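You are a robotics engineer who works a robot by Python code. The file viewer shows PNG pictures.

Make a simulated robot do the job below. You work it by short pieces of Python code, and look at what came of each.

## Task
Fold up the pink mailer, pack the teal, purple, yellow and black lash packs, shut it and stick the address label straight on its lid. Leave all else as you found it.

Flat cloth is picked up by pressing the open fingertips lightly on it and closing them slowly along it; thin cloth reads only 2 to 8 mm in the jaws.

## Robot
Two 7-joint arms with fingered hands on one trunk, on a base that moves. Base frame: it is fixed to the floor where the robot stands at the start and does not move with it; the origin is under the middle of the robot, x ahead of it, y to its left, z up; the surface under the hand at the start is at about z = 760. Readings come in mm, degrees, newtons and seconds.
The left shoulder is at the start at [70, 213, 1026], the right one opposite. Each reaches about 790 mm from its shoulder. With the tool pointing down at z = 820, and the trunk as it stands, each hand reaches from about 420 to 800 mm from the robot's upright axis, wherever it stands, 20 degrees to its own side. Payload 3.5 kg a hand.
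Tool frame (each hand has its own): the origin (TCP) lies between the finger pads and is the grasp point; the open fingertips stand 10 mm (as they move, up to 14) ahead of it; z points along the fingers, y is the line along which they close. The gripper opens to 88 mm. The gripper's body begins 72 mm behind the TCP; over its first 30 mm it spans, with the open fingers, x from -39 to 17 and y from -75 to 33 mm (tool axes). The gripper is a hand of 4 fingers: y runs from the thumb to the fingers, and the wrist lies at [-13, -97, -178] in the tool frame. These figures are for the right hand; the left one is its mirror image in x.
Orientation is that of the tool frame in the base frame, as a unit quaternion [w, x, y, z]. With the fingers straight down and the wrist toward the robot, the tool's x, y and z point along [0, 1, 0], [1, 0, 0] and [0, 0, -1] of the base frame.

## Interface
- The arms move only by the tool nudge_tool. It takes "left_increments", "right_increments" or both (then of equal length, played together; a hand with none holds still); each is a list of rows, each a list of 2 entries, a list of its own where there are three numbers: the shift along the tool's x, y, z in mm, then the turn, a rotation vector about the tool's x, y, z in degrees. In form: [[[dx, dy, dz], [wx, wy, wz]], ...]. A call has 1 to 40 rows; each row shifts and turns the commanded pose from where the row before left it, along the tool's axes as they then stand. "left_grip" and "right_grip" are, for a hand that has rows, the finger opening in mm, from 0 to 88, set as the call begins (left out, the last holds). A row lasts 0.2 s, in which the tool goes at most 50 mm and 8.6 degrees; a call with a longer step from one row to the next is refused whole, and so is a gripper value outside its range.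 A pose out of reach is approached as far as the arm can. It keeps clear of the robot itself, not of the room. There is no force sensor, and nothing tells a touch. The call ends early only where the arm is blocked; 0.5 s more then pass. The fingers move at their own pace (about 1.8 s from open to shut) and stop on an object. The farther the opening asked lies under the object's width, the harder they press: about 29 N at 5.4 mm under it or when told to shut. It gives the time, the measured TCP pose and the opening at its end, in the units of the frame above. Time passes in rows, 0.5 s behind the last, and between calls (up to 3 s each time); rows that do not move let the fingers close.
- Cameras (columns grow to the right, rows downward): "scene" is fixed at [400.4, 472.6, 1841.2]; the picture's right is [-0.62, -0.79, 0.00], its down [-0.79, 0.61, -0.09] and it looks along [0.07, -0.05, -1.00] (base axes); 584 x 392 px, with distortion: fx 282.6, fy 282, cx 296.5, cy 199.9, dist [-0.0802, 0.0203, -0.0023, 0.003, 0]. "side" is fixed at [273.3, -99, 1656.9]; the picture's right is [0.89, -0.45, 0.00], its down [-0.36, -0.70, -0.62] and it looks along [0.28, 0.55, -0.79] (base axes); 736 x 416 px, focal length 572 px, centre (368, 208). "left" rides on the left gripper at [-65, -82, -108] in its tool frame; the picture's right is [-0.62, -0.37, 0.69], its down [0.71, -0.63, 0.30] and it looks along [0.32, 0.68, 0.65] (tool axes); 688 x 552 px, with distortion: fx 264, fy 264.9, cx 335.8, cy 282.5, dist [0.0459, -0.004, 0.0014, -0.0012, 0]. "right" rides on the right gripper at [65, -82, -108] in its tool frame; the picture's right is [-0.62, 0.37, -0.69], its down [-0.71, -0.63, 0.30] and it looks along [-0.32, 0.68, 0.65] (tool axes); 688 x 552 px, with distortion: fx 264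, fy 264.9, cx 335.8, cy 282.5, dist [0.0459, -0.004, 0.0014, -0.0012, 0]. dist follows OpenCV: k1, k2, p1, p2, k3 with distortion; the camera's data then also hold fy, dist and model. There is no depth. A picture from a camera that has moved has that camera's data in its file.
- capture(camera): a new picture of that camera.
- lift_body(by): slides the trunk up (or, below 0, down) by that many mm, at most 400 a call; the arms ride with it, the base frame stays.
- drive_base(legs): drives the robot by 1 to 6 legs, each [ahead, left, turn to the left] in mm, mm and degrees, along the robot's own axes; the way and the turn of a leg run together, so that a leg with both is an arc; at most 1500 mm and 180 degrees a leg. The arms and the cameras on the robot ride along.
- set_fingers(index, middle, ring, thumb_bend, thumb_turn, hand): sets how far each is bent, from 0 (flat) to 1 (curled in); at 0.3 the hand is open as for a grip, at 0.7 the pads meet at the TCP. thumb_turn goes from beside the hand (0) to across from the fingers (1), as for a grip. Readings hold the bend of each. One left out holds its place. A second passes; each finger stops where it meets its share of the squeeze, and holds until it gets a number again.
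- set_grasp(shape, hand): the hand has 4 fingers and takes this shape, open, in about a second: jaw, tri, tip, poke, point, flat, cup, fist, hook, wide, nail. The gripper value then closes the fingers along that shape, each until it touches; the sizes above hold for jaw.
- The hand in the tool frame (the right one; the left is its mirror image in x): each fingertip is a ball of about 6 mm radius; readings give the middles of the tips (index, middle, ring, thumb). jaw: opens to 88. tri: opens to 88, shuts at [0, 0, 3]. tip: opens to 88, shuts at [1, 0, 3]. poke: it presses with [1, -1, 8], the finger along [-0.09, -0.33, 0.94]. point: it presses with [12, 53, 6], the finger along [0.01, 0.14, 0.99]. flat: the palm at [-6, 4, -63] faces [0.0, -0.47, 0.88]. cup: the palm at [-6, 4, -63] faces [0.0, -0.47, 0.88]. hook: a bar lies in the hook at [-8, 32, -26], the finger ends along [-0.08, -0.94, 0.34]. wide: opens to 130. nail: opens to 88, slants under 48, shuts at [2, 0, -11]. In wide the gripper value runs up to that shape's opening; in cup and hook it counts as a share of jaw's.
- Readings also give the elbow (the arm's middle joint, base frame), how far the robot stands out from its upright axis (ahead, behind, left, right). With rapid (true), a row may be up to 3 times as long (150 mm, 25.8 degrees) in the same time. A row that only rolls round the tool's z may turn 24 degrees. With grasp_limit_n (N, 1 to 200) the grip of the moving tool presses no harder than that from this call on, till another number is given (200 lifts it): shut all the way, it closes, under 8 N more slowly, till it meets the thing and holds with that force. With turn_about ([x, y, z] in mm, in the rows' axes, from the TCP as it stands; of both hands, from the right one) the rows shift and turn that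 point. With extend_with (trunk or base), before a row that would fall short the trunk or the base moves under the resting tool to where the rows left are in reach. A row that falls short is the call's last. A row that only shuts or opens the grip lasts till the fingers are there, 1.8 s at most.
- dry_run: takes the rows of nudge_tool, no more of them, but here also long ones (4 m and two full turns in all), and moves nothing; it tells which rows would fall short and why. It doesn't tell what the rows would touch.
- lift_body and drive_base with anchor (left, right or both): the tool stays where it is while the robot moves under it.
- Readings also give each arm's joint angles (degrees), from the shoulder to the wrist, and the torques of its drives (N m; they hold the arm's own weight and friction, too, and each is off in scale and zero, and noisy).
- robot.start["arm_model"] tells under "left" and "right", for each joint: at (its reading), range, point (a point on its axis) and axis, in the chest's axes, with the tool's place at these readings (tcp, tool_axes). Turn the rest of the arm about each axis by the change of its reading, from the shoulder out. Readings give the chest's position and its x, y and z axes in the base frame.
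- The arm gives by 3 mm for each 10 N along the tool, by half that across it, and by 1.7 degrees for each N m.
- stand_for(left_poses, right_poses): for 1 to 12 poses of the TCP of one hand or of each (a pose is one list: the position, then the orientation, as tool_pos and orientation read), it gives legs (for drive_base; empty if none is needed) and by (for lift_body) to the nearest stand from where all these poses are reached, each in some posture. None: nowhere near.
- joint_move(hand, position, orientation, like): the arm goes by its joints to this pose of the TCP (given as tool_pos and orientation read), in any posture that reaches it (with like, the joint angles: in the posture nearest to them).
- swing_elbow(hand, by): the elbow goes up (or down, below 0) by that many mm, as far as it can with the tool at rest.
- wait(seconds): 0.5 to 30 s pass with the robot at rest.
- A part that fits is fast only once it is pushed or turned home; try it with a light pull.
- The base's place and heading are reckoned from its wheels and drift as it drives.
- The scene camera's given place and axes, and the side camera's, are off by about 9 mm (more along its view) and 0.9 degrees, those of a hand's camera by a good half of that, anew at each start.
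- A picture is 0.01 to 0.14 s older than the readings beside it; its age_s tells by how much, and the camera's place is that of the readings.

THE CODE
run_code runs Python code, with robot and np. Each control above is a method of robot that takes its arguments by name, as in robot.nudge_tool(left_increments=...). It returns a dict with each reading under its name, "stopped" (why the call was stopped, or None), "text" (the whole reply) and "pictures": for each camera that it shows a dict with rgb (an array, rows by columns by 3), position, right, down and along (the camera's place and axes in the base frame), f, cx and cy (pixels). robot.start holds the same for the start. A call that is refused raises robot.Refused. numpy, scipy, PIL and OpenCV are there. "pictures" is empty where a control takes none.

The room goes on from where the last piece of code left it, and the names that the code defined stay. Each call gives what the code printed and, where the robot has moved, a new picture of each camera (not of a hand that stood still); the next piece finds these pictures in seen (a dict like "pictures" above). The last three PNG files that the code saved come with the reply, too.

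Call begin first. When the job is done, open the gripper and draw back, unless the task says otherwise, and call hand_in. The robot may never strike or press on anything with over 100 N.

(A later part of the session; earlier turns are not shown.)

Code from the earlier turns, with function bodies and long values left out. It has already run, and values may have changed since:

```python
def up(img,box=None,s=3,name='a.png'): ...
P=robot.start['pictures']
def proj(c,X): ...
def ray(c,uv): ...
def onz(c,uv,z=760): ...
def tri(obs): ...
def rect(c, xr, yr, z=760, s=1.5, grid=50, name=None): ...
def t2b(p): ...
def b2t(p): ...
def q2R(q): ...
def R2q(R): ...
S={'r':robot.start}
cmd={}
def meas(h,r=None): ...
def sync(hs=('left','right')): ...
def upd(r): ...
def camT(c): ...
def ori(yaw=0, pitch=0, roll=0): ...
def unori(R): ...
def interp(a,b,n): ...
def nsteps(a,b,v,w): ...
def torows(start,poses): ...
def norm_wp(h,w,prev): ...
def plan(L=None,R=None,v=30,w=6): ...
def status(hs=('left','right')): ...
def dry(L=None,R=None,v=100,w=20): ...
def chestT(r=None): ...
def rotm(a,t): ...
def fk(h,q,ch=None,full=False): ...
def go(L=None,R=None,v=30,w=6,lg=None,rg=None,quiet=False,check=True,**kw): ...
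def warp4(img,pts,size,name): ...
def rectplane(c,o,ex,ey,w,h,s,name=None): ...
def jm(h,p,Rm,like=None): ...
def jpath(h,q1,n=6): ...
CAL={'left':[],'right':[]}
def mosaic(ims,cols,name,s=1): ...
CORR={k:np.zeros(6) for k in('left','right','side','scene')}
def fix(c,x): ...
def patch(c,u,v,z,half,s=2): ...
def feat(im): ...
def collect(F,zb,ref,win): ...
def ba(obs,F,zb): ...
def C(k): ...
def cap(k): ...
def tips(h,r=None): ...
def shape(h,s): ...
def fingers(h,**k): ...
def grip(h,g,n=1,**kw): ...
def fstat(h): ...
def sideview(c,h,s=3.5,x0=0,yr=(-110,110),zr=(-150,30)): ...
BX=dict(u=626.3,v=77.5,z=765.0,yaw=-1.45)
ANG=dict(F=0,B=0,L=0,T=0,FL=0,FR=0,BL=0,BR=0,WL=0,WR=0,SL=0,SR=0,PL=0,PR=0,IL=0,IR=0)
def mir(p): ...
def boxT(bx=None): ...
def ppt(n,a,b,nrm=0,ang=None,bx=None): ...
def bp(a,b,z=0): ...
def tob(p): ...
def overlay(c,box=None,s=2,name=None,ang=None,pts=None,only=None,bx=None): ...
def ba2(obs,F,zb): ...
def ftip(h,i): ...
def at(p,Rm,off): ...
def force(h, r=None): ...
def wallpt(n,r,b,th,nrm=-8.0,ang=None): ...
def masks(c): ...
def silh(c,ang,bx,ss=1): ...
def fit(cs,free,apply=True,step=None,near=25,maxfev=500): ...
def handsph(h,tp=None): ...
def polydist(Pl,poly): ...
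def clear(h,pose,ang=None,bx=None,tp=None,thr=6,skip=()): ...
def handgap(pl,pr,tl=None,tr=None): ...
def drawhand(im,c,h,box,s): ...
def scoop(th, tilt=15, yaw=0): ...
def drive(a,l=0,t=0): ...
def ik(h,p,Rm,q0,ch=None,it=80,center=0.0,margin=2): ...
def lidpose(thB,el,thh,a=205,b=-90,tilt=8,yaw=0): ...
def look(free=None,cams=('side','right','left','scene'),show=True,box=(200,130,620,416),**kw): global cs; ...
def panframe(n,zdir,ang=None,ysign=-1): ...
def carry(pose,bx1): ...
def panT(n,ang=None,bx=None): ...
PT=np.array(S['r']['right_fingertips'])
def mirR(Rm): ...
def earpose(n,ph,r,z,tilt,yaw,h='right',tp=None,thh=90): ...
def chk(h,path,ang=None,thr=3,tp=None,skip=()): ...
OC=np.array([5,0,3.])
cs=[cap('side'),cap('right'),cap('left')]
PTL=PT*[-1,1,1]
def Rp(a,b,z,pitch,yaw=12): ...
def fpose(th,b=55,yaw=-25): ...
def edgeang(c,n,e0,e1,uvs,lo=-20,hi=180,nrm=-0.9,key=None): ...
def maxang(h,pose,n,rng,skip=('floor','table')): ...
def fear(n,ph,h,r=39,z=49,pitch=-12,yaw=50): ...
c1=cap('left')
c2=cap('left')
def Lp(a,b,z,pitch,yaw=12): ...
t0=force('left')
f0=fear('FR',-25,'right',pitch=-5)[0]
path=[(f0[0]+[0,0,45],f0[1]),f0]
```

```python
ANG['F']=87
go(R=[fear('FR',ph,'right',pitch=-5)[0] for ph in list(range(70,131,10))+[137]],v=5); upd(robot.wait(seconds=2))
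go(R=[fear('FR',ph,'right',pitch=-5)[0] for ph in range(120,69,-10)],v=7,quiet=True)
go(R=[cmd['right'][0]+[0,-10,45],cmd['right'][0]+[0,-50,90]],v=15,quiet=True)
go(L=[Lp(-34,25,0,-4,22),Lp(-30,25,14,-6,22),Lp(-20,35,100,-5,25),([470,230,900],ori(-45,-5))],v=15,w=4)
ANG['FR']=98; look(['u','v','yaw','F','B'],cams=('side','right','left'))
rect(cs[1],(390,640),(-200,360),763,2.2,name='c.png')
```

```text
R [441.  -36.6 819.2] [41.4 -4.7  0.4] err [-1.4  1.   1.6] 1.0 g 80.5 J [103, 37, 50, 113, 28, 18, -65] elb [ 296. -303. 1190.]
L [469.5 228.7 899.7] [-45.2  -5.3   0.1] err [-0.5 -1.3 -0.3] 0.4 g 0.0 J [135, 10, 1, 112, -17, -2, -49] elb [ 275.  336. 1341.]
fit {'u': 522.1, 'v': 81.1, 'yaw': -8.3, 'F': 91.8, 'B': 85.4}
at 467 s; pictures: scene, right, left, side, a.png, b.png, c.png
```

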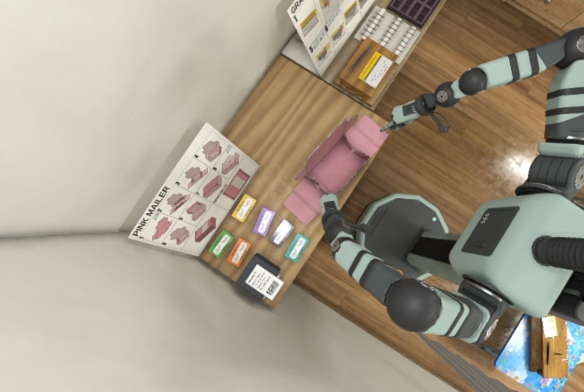

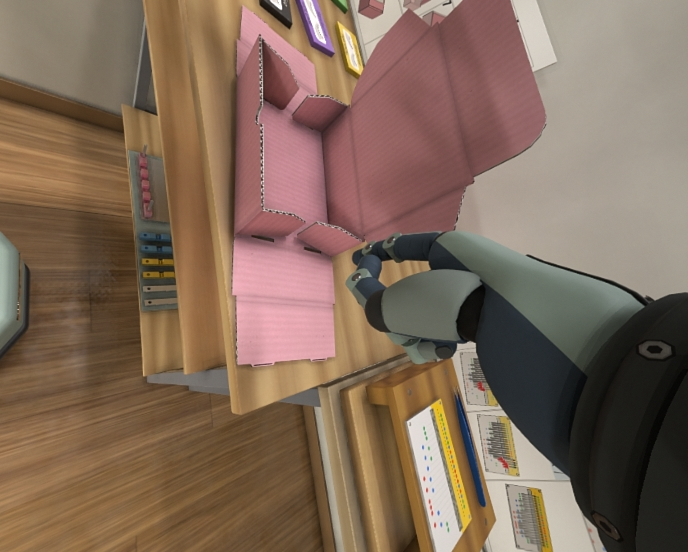

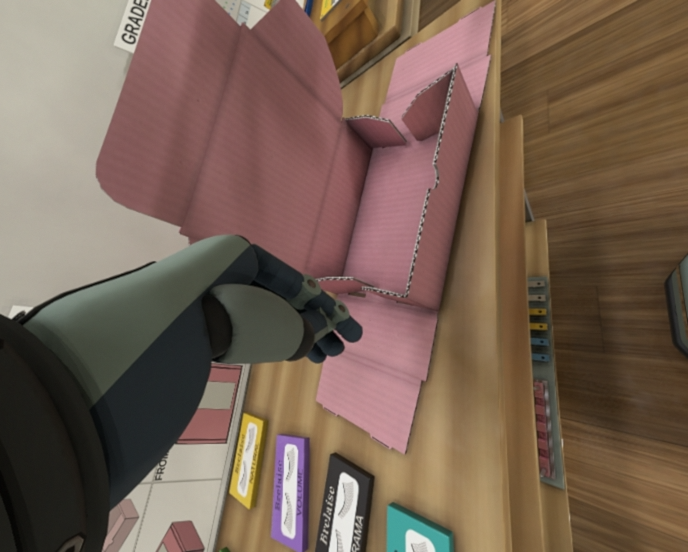

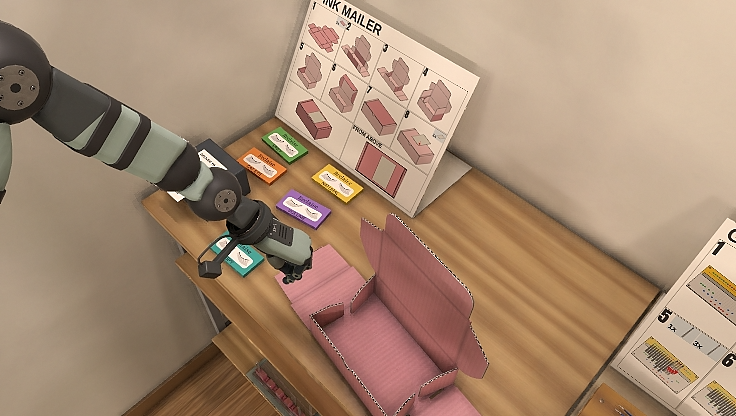

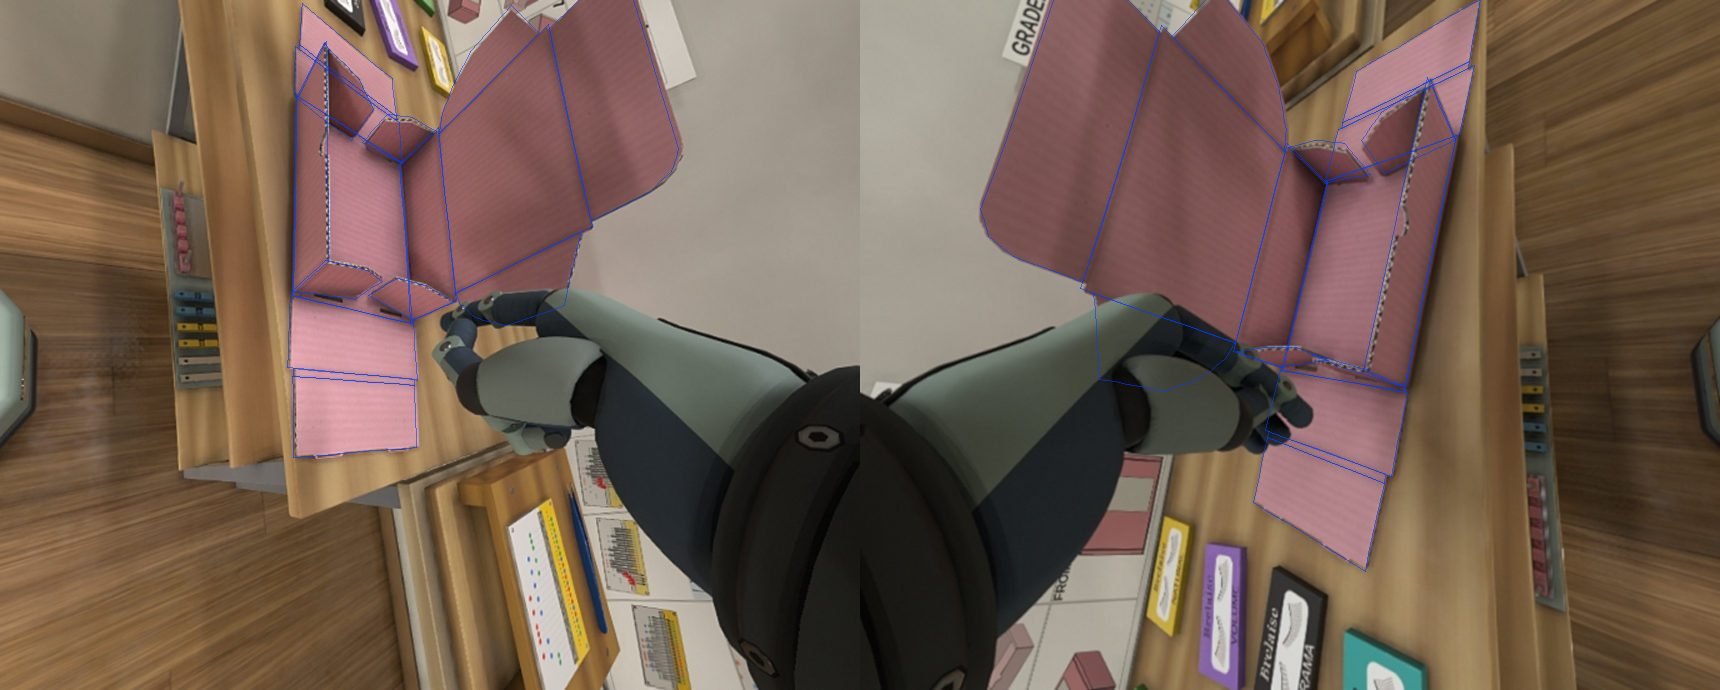

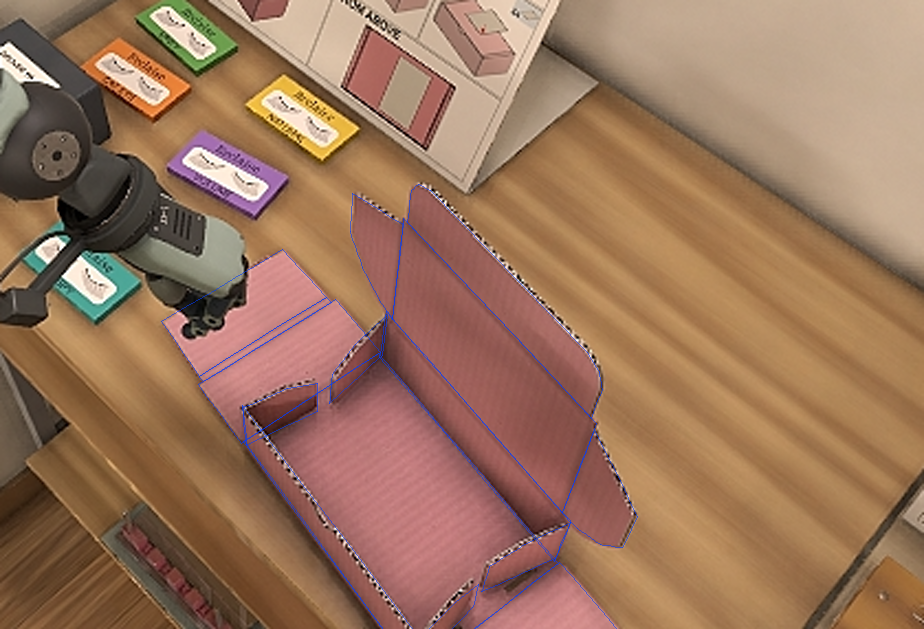

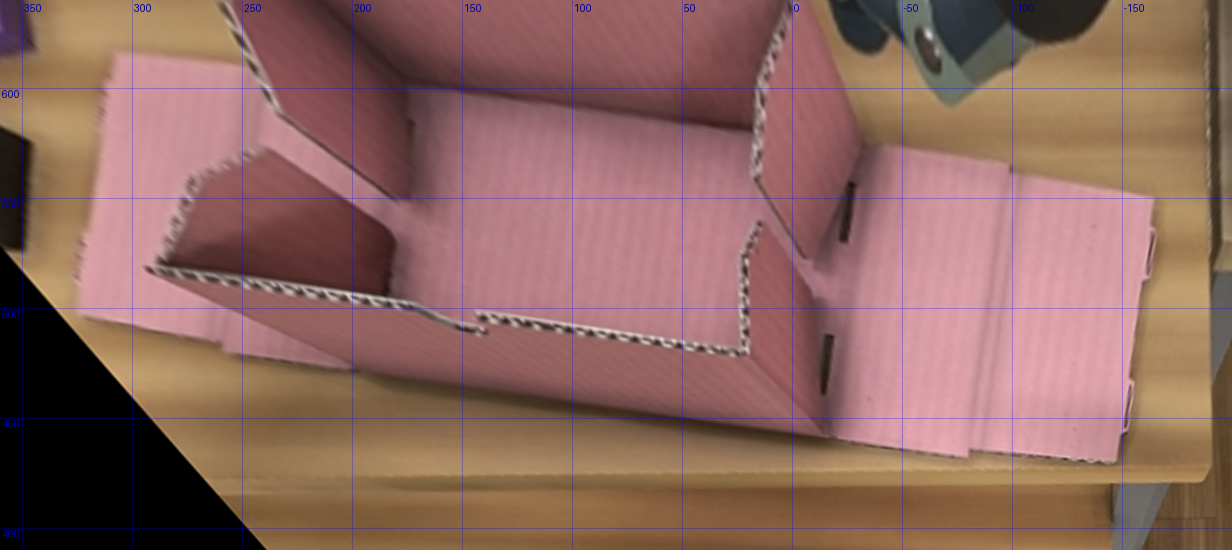

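```python
ANG.update(FR=99,F=91)
grip('left',45); upd(robot.wait(seconds=.5)); fstat('left')
def wallgrip(b,z=42): return (ppt('F',-65.7-z,b,-1),ori(BX['yaw'],0))
g=wallgrip(45); path=[(g[0]+[0,0,70],g[1]),g]; chk('left',path,thr=5)
go(L=path,v=15)
grip('left',0,1,grasp_limit_n=10); fstat('left')
T1=dict(u=458,v=66,yaw=0); p1=carry(cmd['left'],T1)
go(L=[p1],v=6,w=1.5); BX.update(T1)
grip('left',45,1,grasp_limit_n=200)
go(L=[cmd['left'][0]+[0,0,70]],v=15)
shape('right','nail'); grip('right',44,3); fingers('right',index=0.93); upd(robot.wait(seconds=1)); fstat('right')
look(['u','v','yaw','F','B'],cams=('side','right','left','scene'))
```

```text
left jaw 14.9 [0.75, 0.75, 0.5, 0.81, 1.0] [[-4.5, -2.5, -3.4], [9.2, -0.2, -6.8], [22.8, 28.5, 0.5], [0.1, 6.8, -6.3]]
chk left {'indextip/F': -4, 'index/F': -4, 'middletip/F': -6, 'thumbtip/F': 0, 'middle/F': 0, 'thumb/F': -1}
L [465.7 132.4 822.8] [-8.5  0.9 -0.2] err [ 1.3 -2.6 18.8] 0.9 g 17.2 J [120, -10, 20, 111, 19, 29, 9] elb [ 314.  227. 1277.]
left jaw 4.8 [0.76, 0.75, 0.57, 0.77, 1.0] [[-3.8, -7.0, -4.0], [9.2, -1.4, -4.8], [23.2, 21.5, 0.0], [0.8, 6.0, -3.2]]
L [392.  111.  806.2] [-0.5 -0.3 -0.1] err [-1.  -0.   2.2] 0.6 g 0.2 J [113, -12, 37, 120, 50, 35, 35] elb [ 320.  209. 1247.]
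L [392.7 110.9 875.5] [-0.3 -0.3 -0. ] err [-0.3 -0.1  1.5] 0.4 g 14.8 J [125, -6, 44, 127, 52, 27, 34] elb [ 300.  228. 1310.]
right fingers 16.9 [0.93, 0.93, 0.95, 0.38, 1.0] [[3.5, -11.7, -38.4], [-8.5, -3.2, -40.2], [-21.3, -5.8, -45.9], [1.2, -28.8, -11.3]]
fit {'u': 560.0, 'v': 98.4, 'yaw': 7.0, 'F': 131.4, 'B': 88.4}
at 493 s; pictures: scene, right, left, side, a.png, b.png
```

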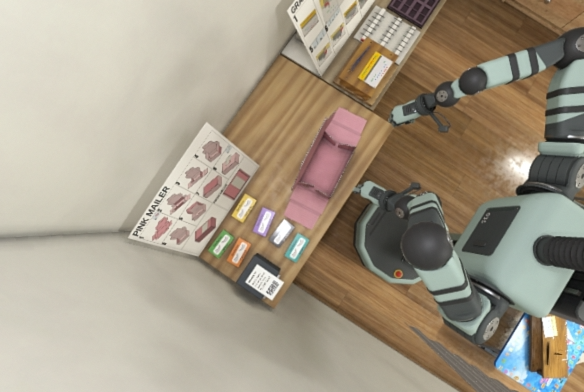

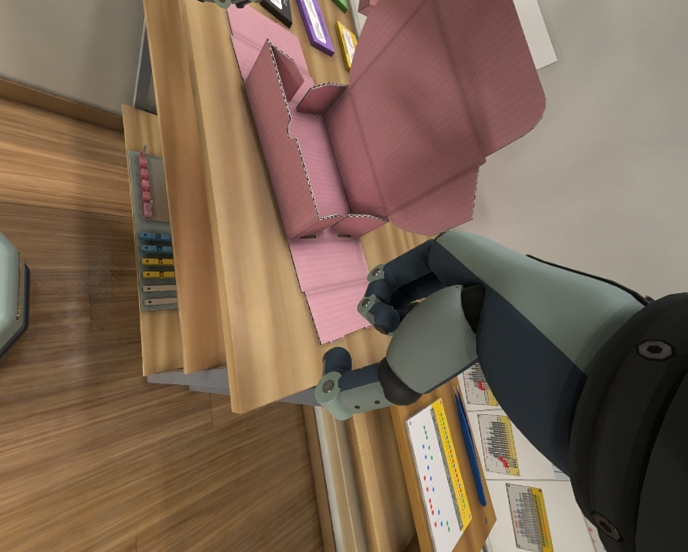

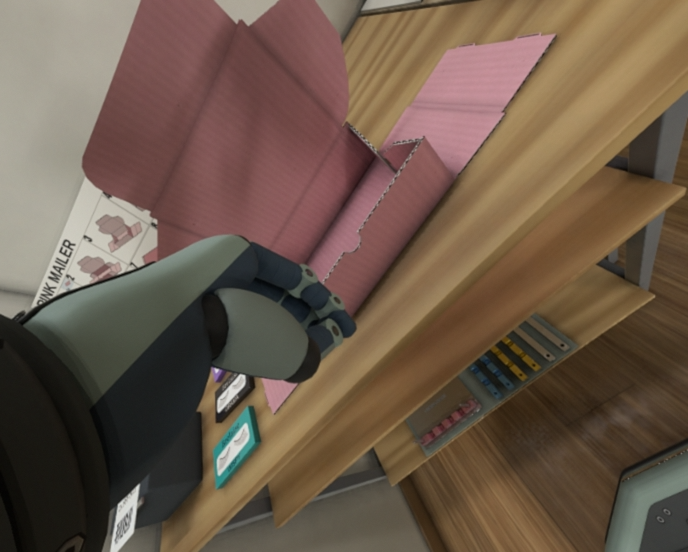

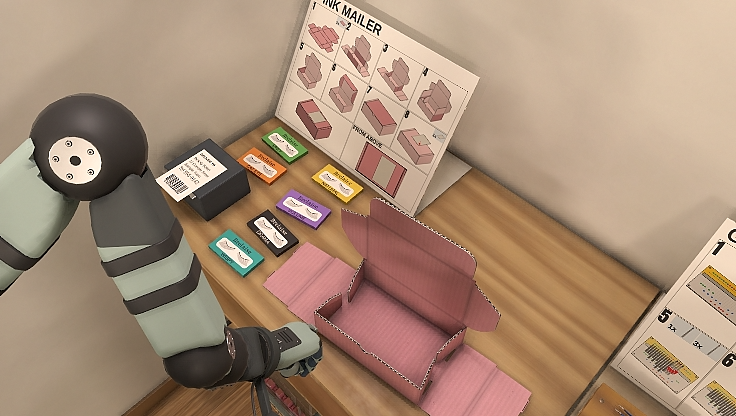

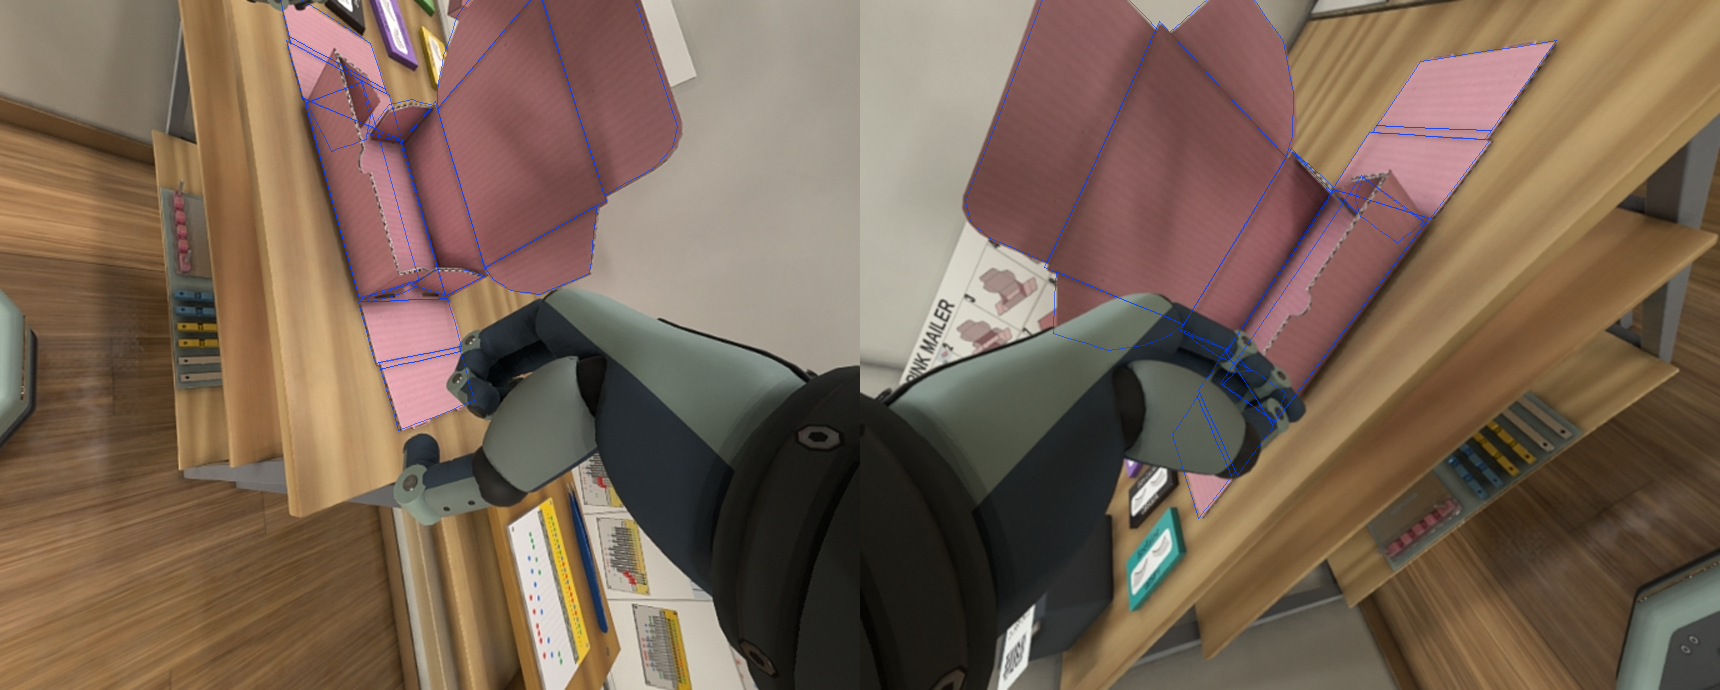

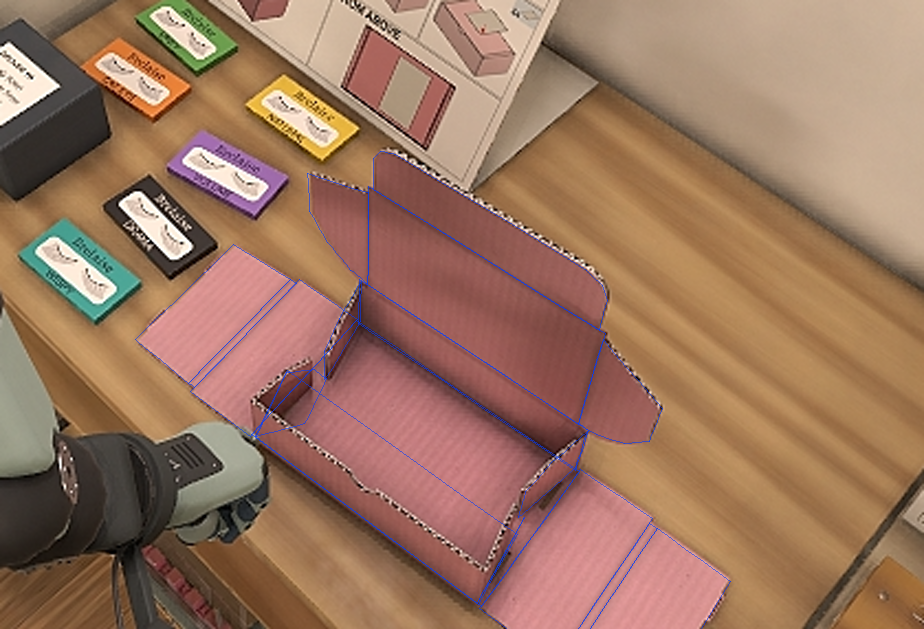

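```python
fingers('left',index=.95,middle=.95,ring=.95); fstat('left')
fingers('left',thumb_bend=.25); fstat('left')
shape('left','jaw'); upd(robot.wait(seconds=1)); fstat('left')
ANG['F']=89
look(['u','v','yaw','B','L'],cams=('side','right','left','scene'))
c0=fix(camT(P['side']),CORR['side']); cA=fix(CAL['side'][0],CORR['side'])
d=np.abs(cs[0]['rgb'].astype(int)-cA['rgb']).sum(-1); mosaic([cs[0]['rgb'][120:290,140:380],np.repeat(np.clip(d,0,255).astype(np.uint8)[120:290,140:380,None],3,2)],2,'c.png',3)
```

```text
left fingers 0.1 [0.79, 0.79, 0.81, 0.63, 1.0] [[-4.9, -8.8, -9.3], [7.8, -6.5, -10.7], [20.8, -12.4, -18.4], [1.5, 0.8, -5.6]]
left fingers 0.1 [0.79, 0.79, 0.94, 0.64, 1.0] [[-4.3, -9.8, -10.5], [7.8, -6.5, -10.7], [20.1, -13.0, -44.0], [1.5, 0.8, -5.6]]
left jaw 87.7 [0.3, 0.3, 0.3, 0.3, 0.97] [[-5.2, 49.9, 1.6], [8.9, 50.2, 3.4], [23.6, 50.9, -0.2], [0.3, -49.7, 1.2]]
fit {'u': 559.9, 'v': 98.0, 'yaw': 7.1, 'B': 88.1, 'L': 1.7}
at 500 s; pictures: scene, left, side, a.png, b.png, c.png
```

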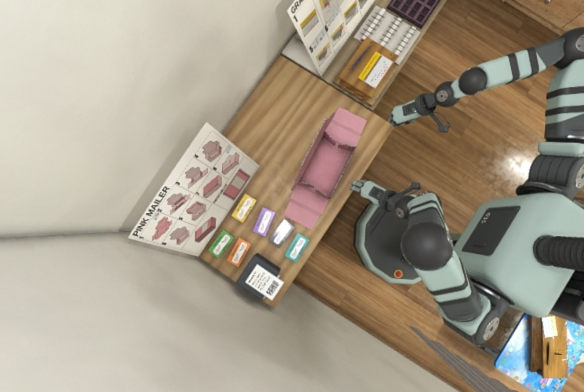

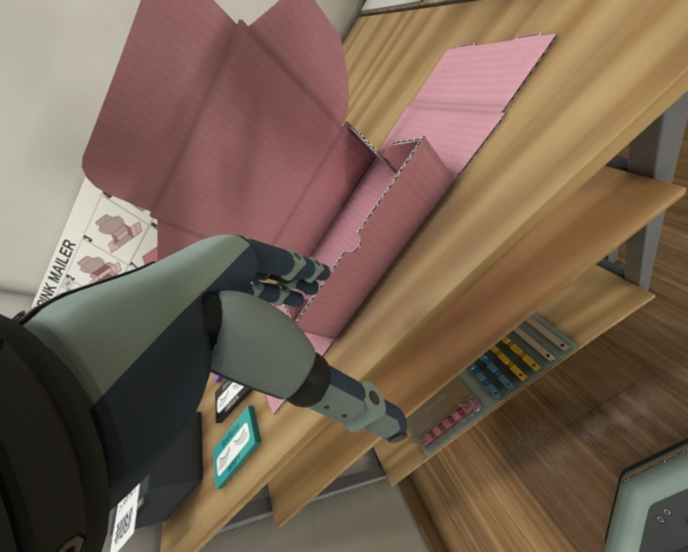

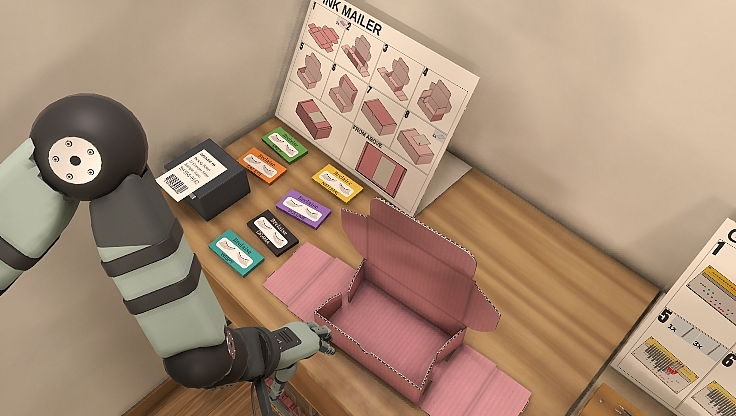

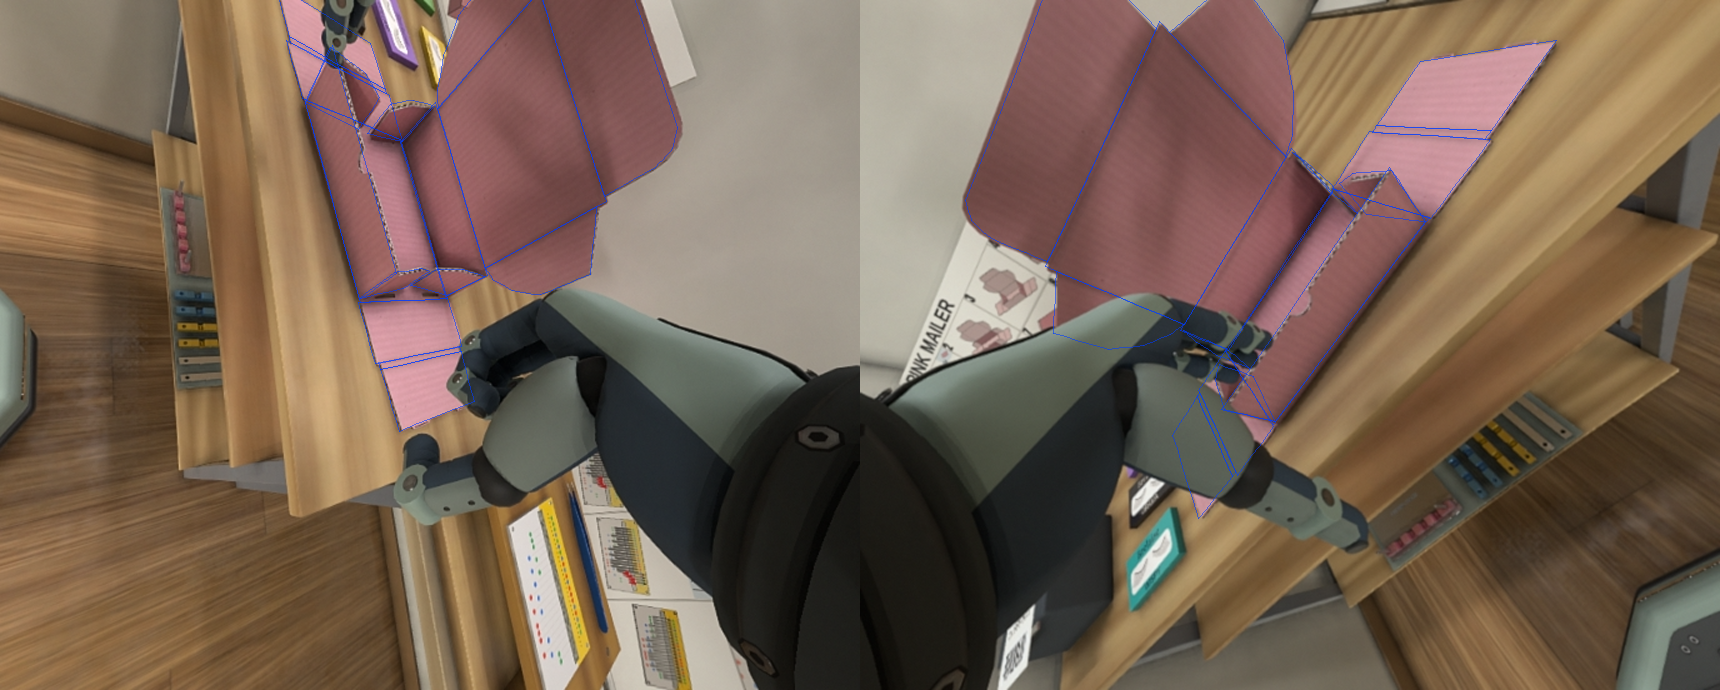

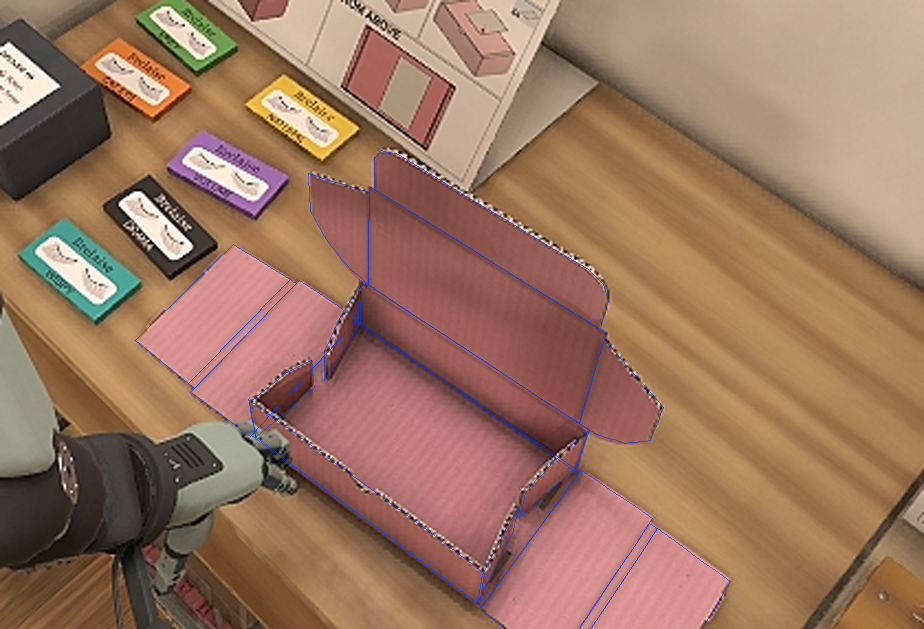

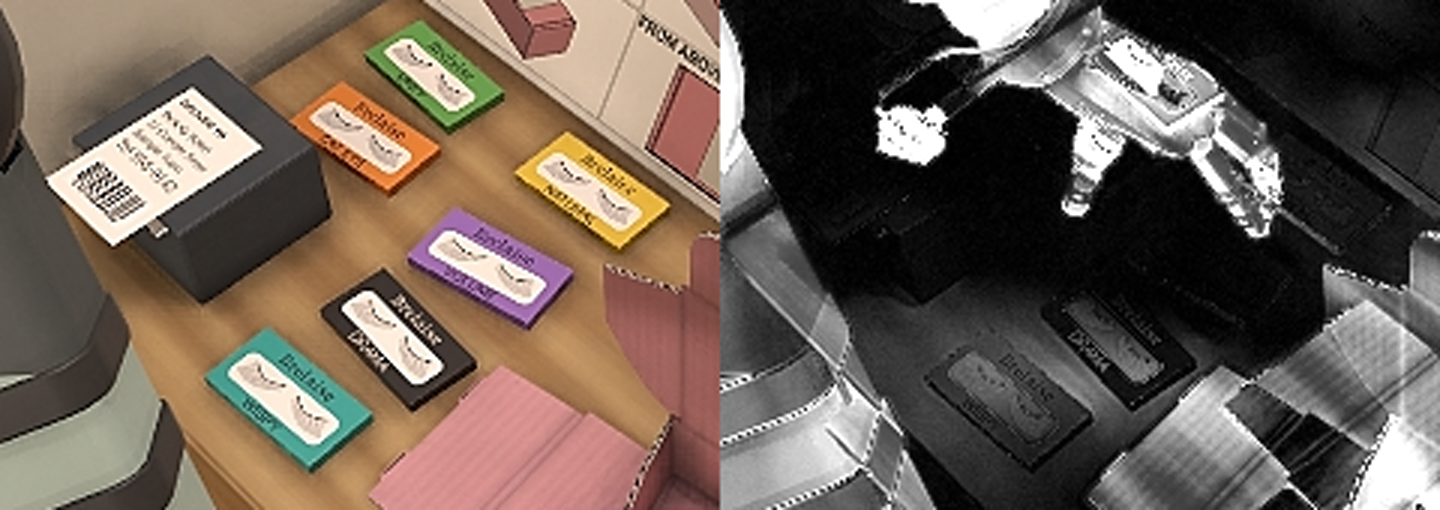

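```python
def chk(h,path,ang=None,thr=3,tp=None,skip=(),lim=-1.5):
    out=plan(**{h[0].upper():path},v=10,w=5)[h]; res={}
    for p in out:
        for k,v in clear(h,p,ang,thr=thr,tp=tp,skip=skip).items(): res[k]=min(v,res.get(k,99))
    print('chk',h,res)
    if res and min(res.values())<lim: raise RuntimeError('collision predicted')
    return res
def openh(h,g,**kw):
    grip(h,g,1,**kw); upd(robot.wait(seconds=.5)); w=S['r'][h+'_grip_width']; t=S['r'][h+'_fingertips']
    if abs(w-g)>7 or t[3][1]>t[0][1]: fstat(h); raise RuntimeError('hand did not reach opening')
openh('left',45)
g=wallgrip(45); path=[(g[0]+[0,0,70],g[1]),g]; chk('left',path,thr=5)
go(L=path,v=15)
grip('left',0,1,grasp_limit_n=10); fstat('left')
T1=dict(u=458,v=66,yaw=0); p1=carry(cmd['left'],T1); pm=carry(cmd['left'],dict(u=540,v=80,yaw=5))
dry(L=[pm,p1]); i1=overlay(cap('left'),None,1.25); i1.save('a.png')
```

```text
chk left {}
L [487.2 133.7 804.8] [ 6.8 -0.1  0.2] err [-1.2 -0.8  0.8] 0.4 g 45.3 J [110, -4, 34, 102, 43, 25, 19] elb [ 333.  247. 1237.]
left jaw 0.0 [0.7, 0.71, 0.71, 0.69, 1.0] [[-4.6, 2.9, 4.2], [9.2, 2.4, 3.1], [22.6, 1.9, 0.2], [-0.2, -6.9, 1.4]]
every row is in reach
left fingertips at the last pose, as now bent (base frame): [[343.0, 221.0, 802.0], [338.0, 234.0, 803.0], [333.0, 247.0, 805.0], [331.0, 222.0, 804.0]]
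at 508 s; pictures: scene, left, side, a.png
```

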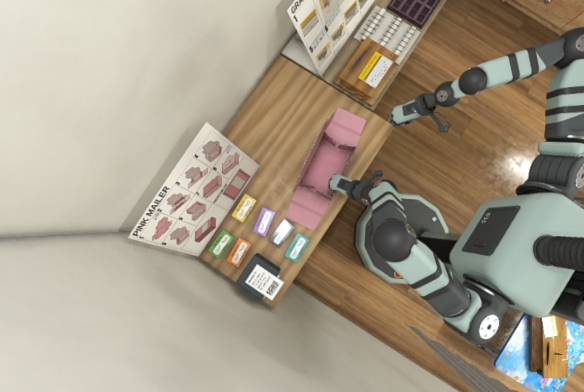

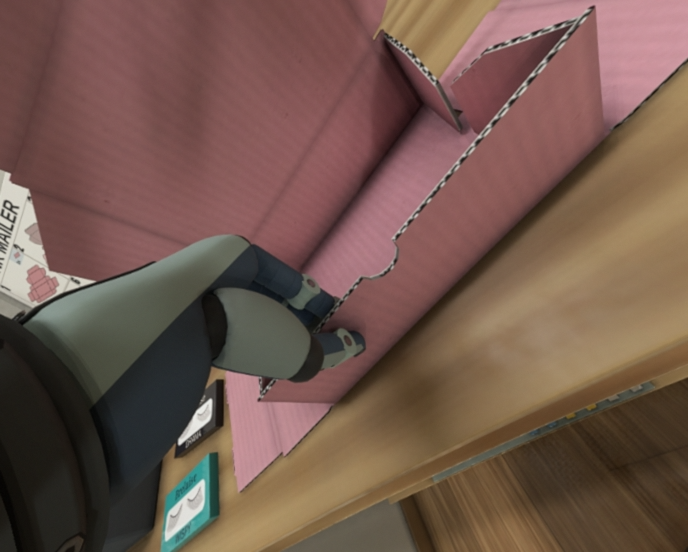

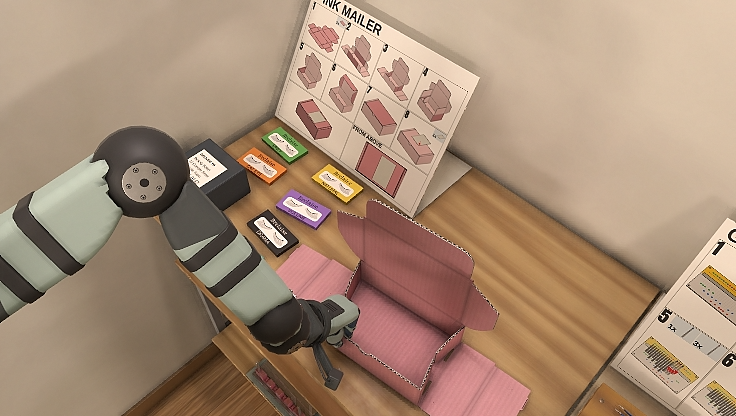

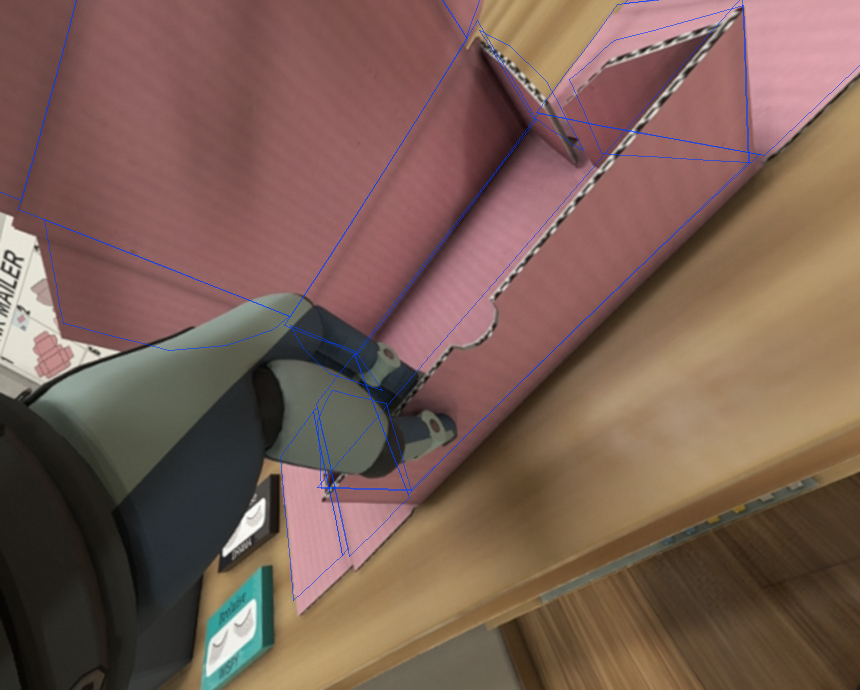

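```python
p1=(p1[0]+[3,-2,0],p1[1])
go(L=[pm,p1],v=6,w=1.5); BX.update(T1)
openh('left',45,grasp_limit_n=200)
go(L=[cmd['left'][0]+[0,0,70],([440,200,900],ori(-30,0))],v=15)
look(['u','v','yaw','B'],cams=('side','right','left','scene'))
rect(cs[1],(370,560),(-200,360),762,2.2,name='c.png')
```

```text
L [394.3 109.9 805.6] [-0.3 -0.3 -0. ] err [-0.3  0.9  1.6] 0.4 g 0.0 J [112, -10, 39, 119, 51, 35, 34] elb [ 324.  211. 1243.]
L [440.7 199.2 902. ] [-30.4  -0.2  -0.1] err [ 0.7 -0.8  2. ] 0.4 g 44.9 J [130, 32, 30, 125, 18, 19, -43] elb [ 263.  426. 1301.]
fit {'u': 462.8, 'v': 74.3, 'yaw': 8.0, 'B': 88.5}
at 517 s; pictures: scene, left, side, a.png, b.png, c.png
```

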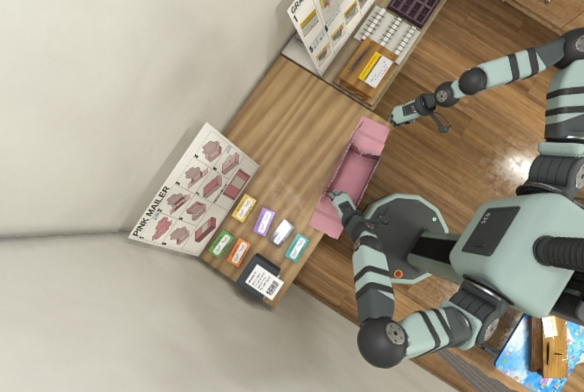

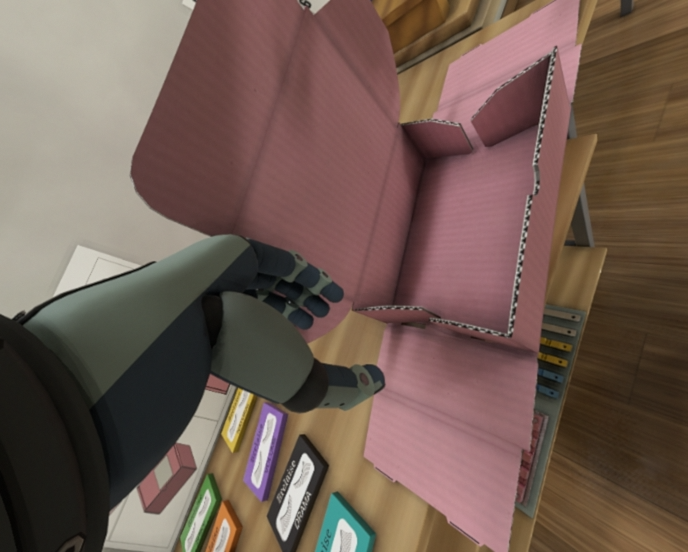

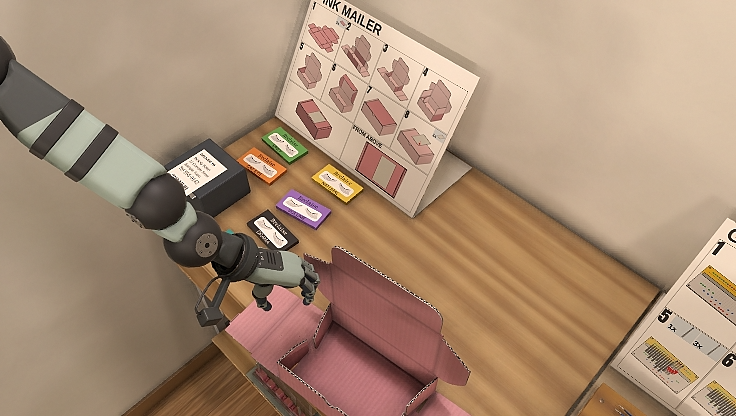

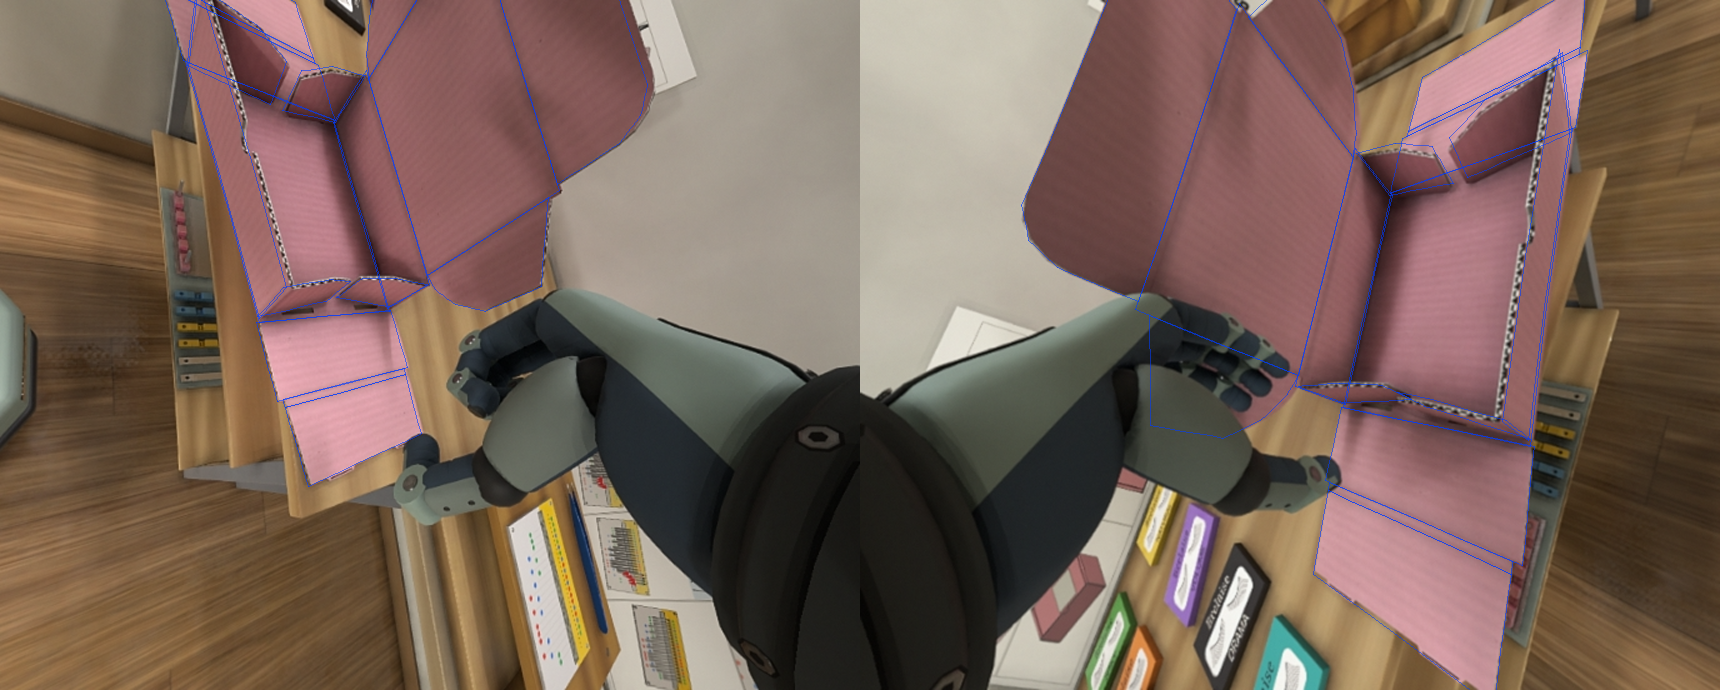

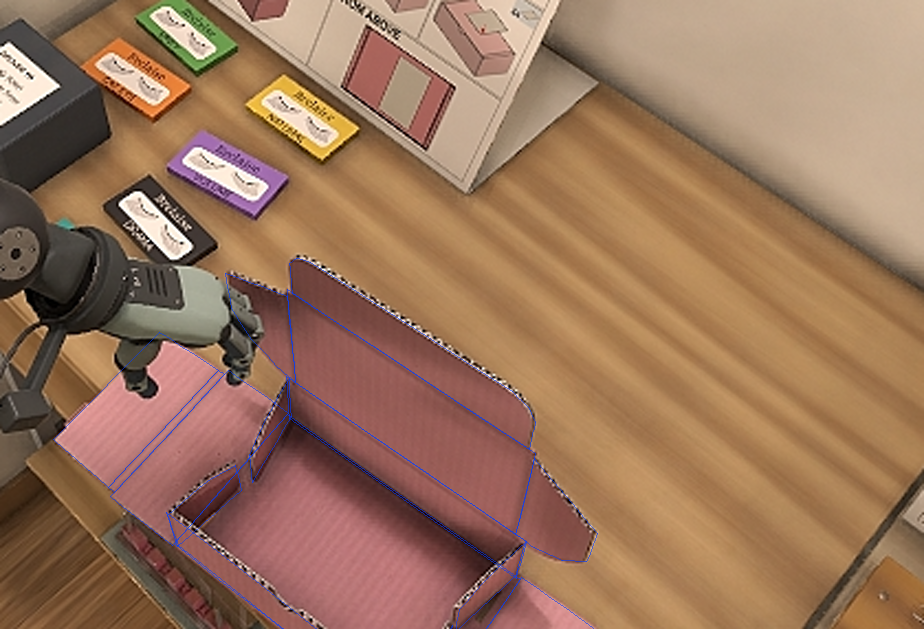

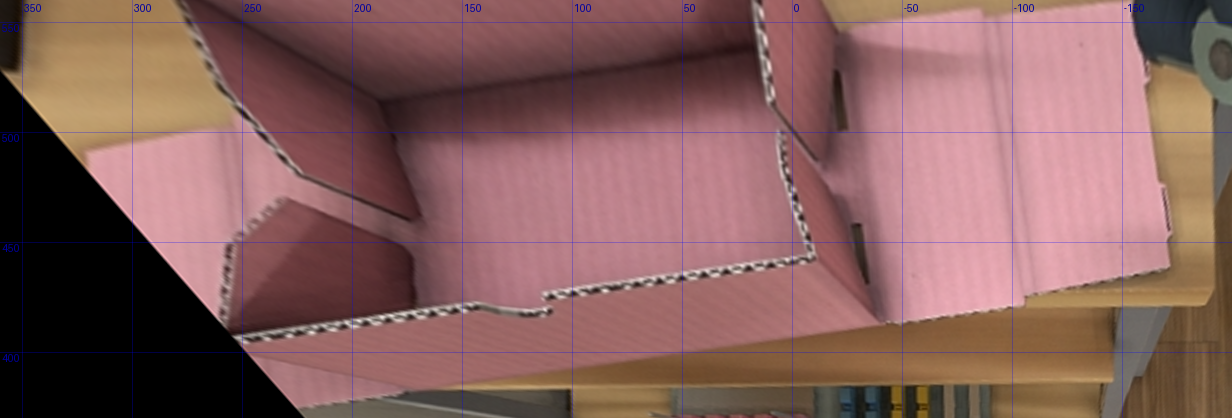

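```python
ANG['F']=92
shape('right','jaw'); upd(robot.wait(seconds=1)); openh('right',50); openh('right',6); fstat('right')
path=[Rp(-20,-45,120,-6,18),Rp(-24,-45,14,-8,18),Rp(-28,-45,12,-8,18)]; chk('right',path,thr=4)
for p in (0,5,10): print(p,maxang('right',Rp(-28,-45,6,p,18),'F',range(110,60,-1)))
go(R=path,v=18); t0=force('right')
go(R=[Rp(-28,-45,1,-8,18)]+[Rp(-28,-45,0.5,p,18) for p in (-4,0,4,8)],v=3,w=2.5); print(np.round(force('right')-t0,1))
shape('left','nail'); grip('left',44,3); fingers('left',index=0.93); upd(robot.wait(seconds=1)); fstat('left')
ANG['F']=86; look(['u','v','yaw'],cams=('side','right','left'))
```

```text
right jaw 4.6 [0.67, 0.67, 0.67, 0.68, 1.0] [[5.4, 8.9, 4.2], [-9.4, 8.6, 2.8], [-23.4, 10.1, -0.2], [-0.6, -9.3, 3.4]]
chk right {'indextip/floor': 4}
0 93
5 88
10 83
R [439.   33.1 779.3] [25.6 -7.6  0.2] err [-0.5  2.6  1.3] 0.7 g 4.6 J [98, 17, 51, 105, 36, 27, -34] elb [ 338. -204. 1173.]
R [438.   31.7 774.4] [25.4  8.   0.5] err [-0.8  1.6  7.9] 0.8 g 6.7 J [94, 22, 44, 113, 14, 48, -49] elb [ 334. -234. 1152.]
[-4.7 -0.4 -3.5  0.5  0.7 -0.5 -0.1]
left fingers 16.8 [0.93, 0.93, 0.95, 0.38, 1.0] [[-4.4, -11.2, -38.4], [7.5, -2.8, -39.3], [21.4, -5.6, -46.0], [0.3, -28.2, -10.9]]
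fit {'u': 461.5, 'v': 76.6, 'yaw': 7.8}
at 536 s; pictures: scene, right, left, side, a.png, b.png
```

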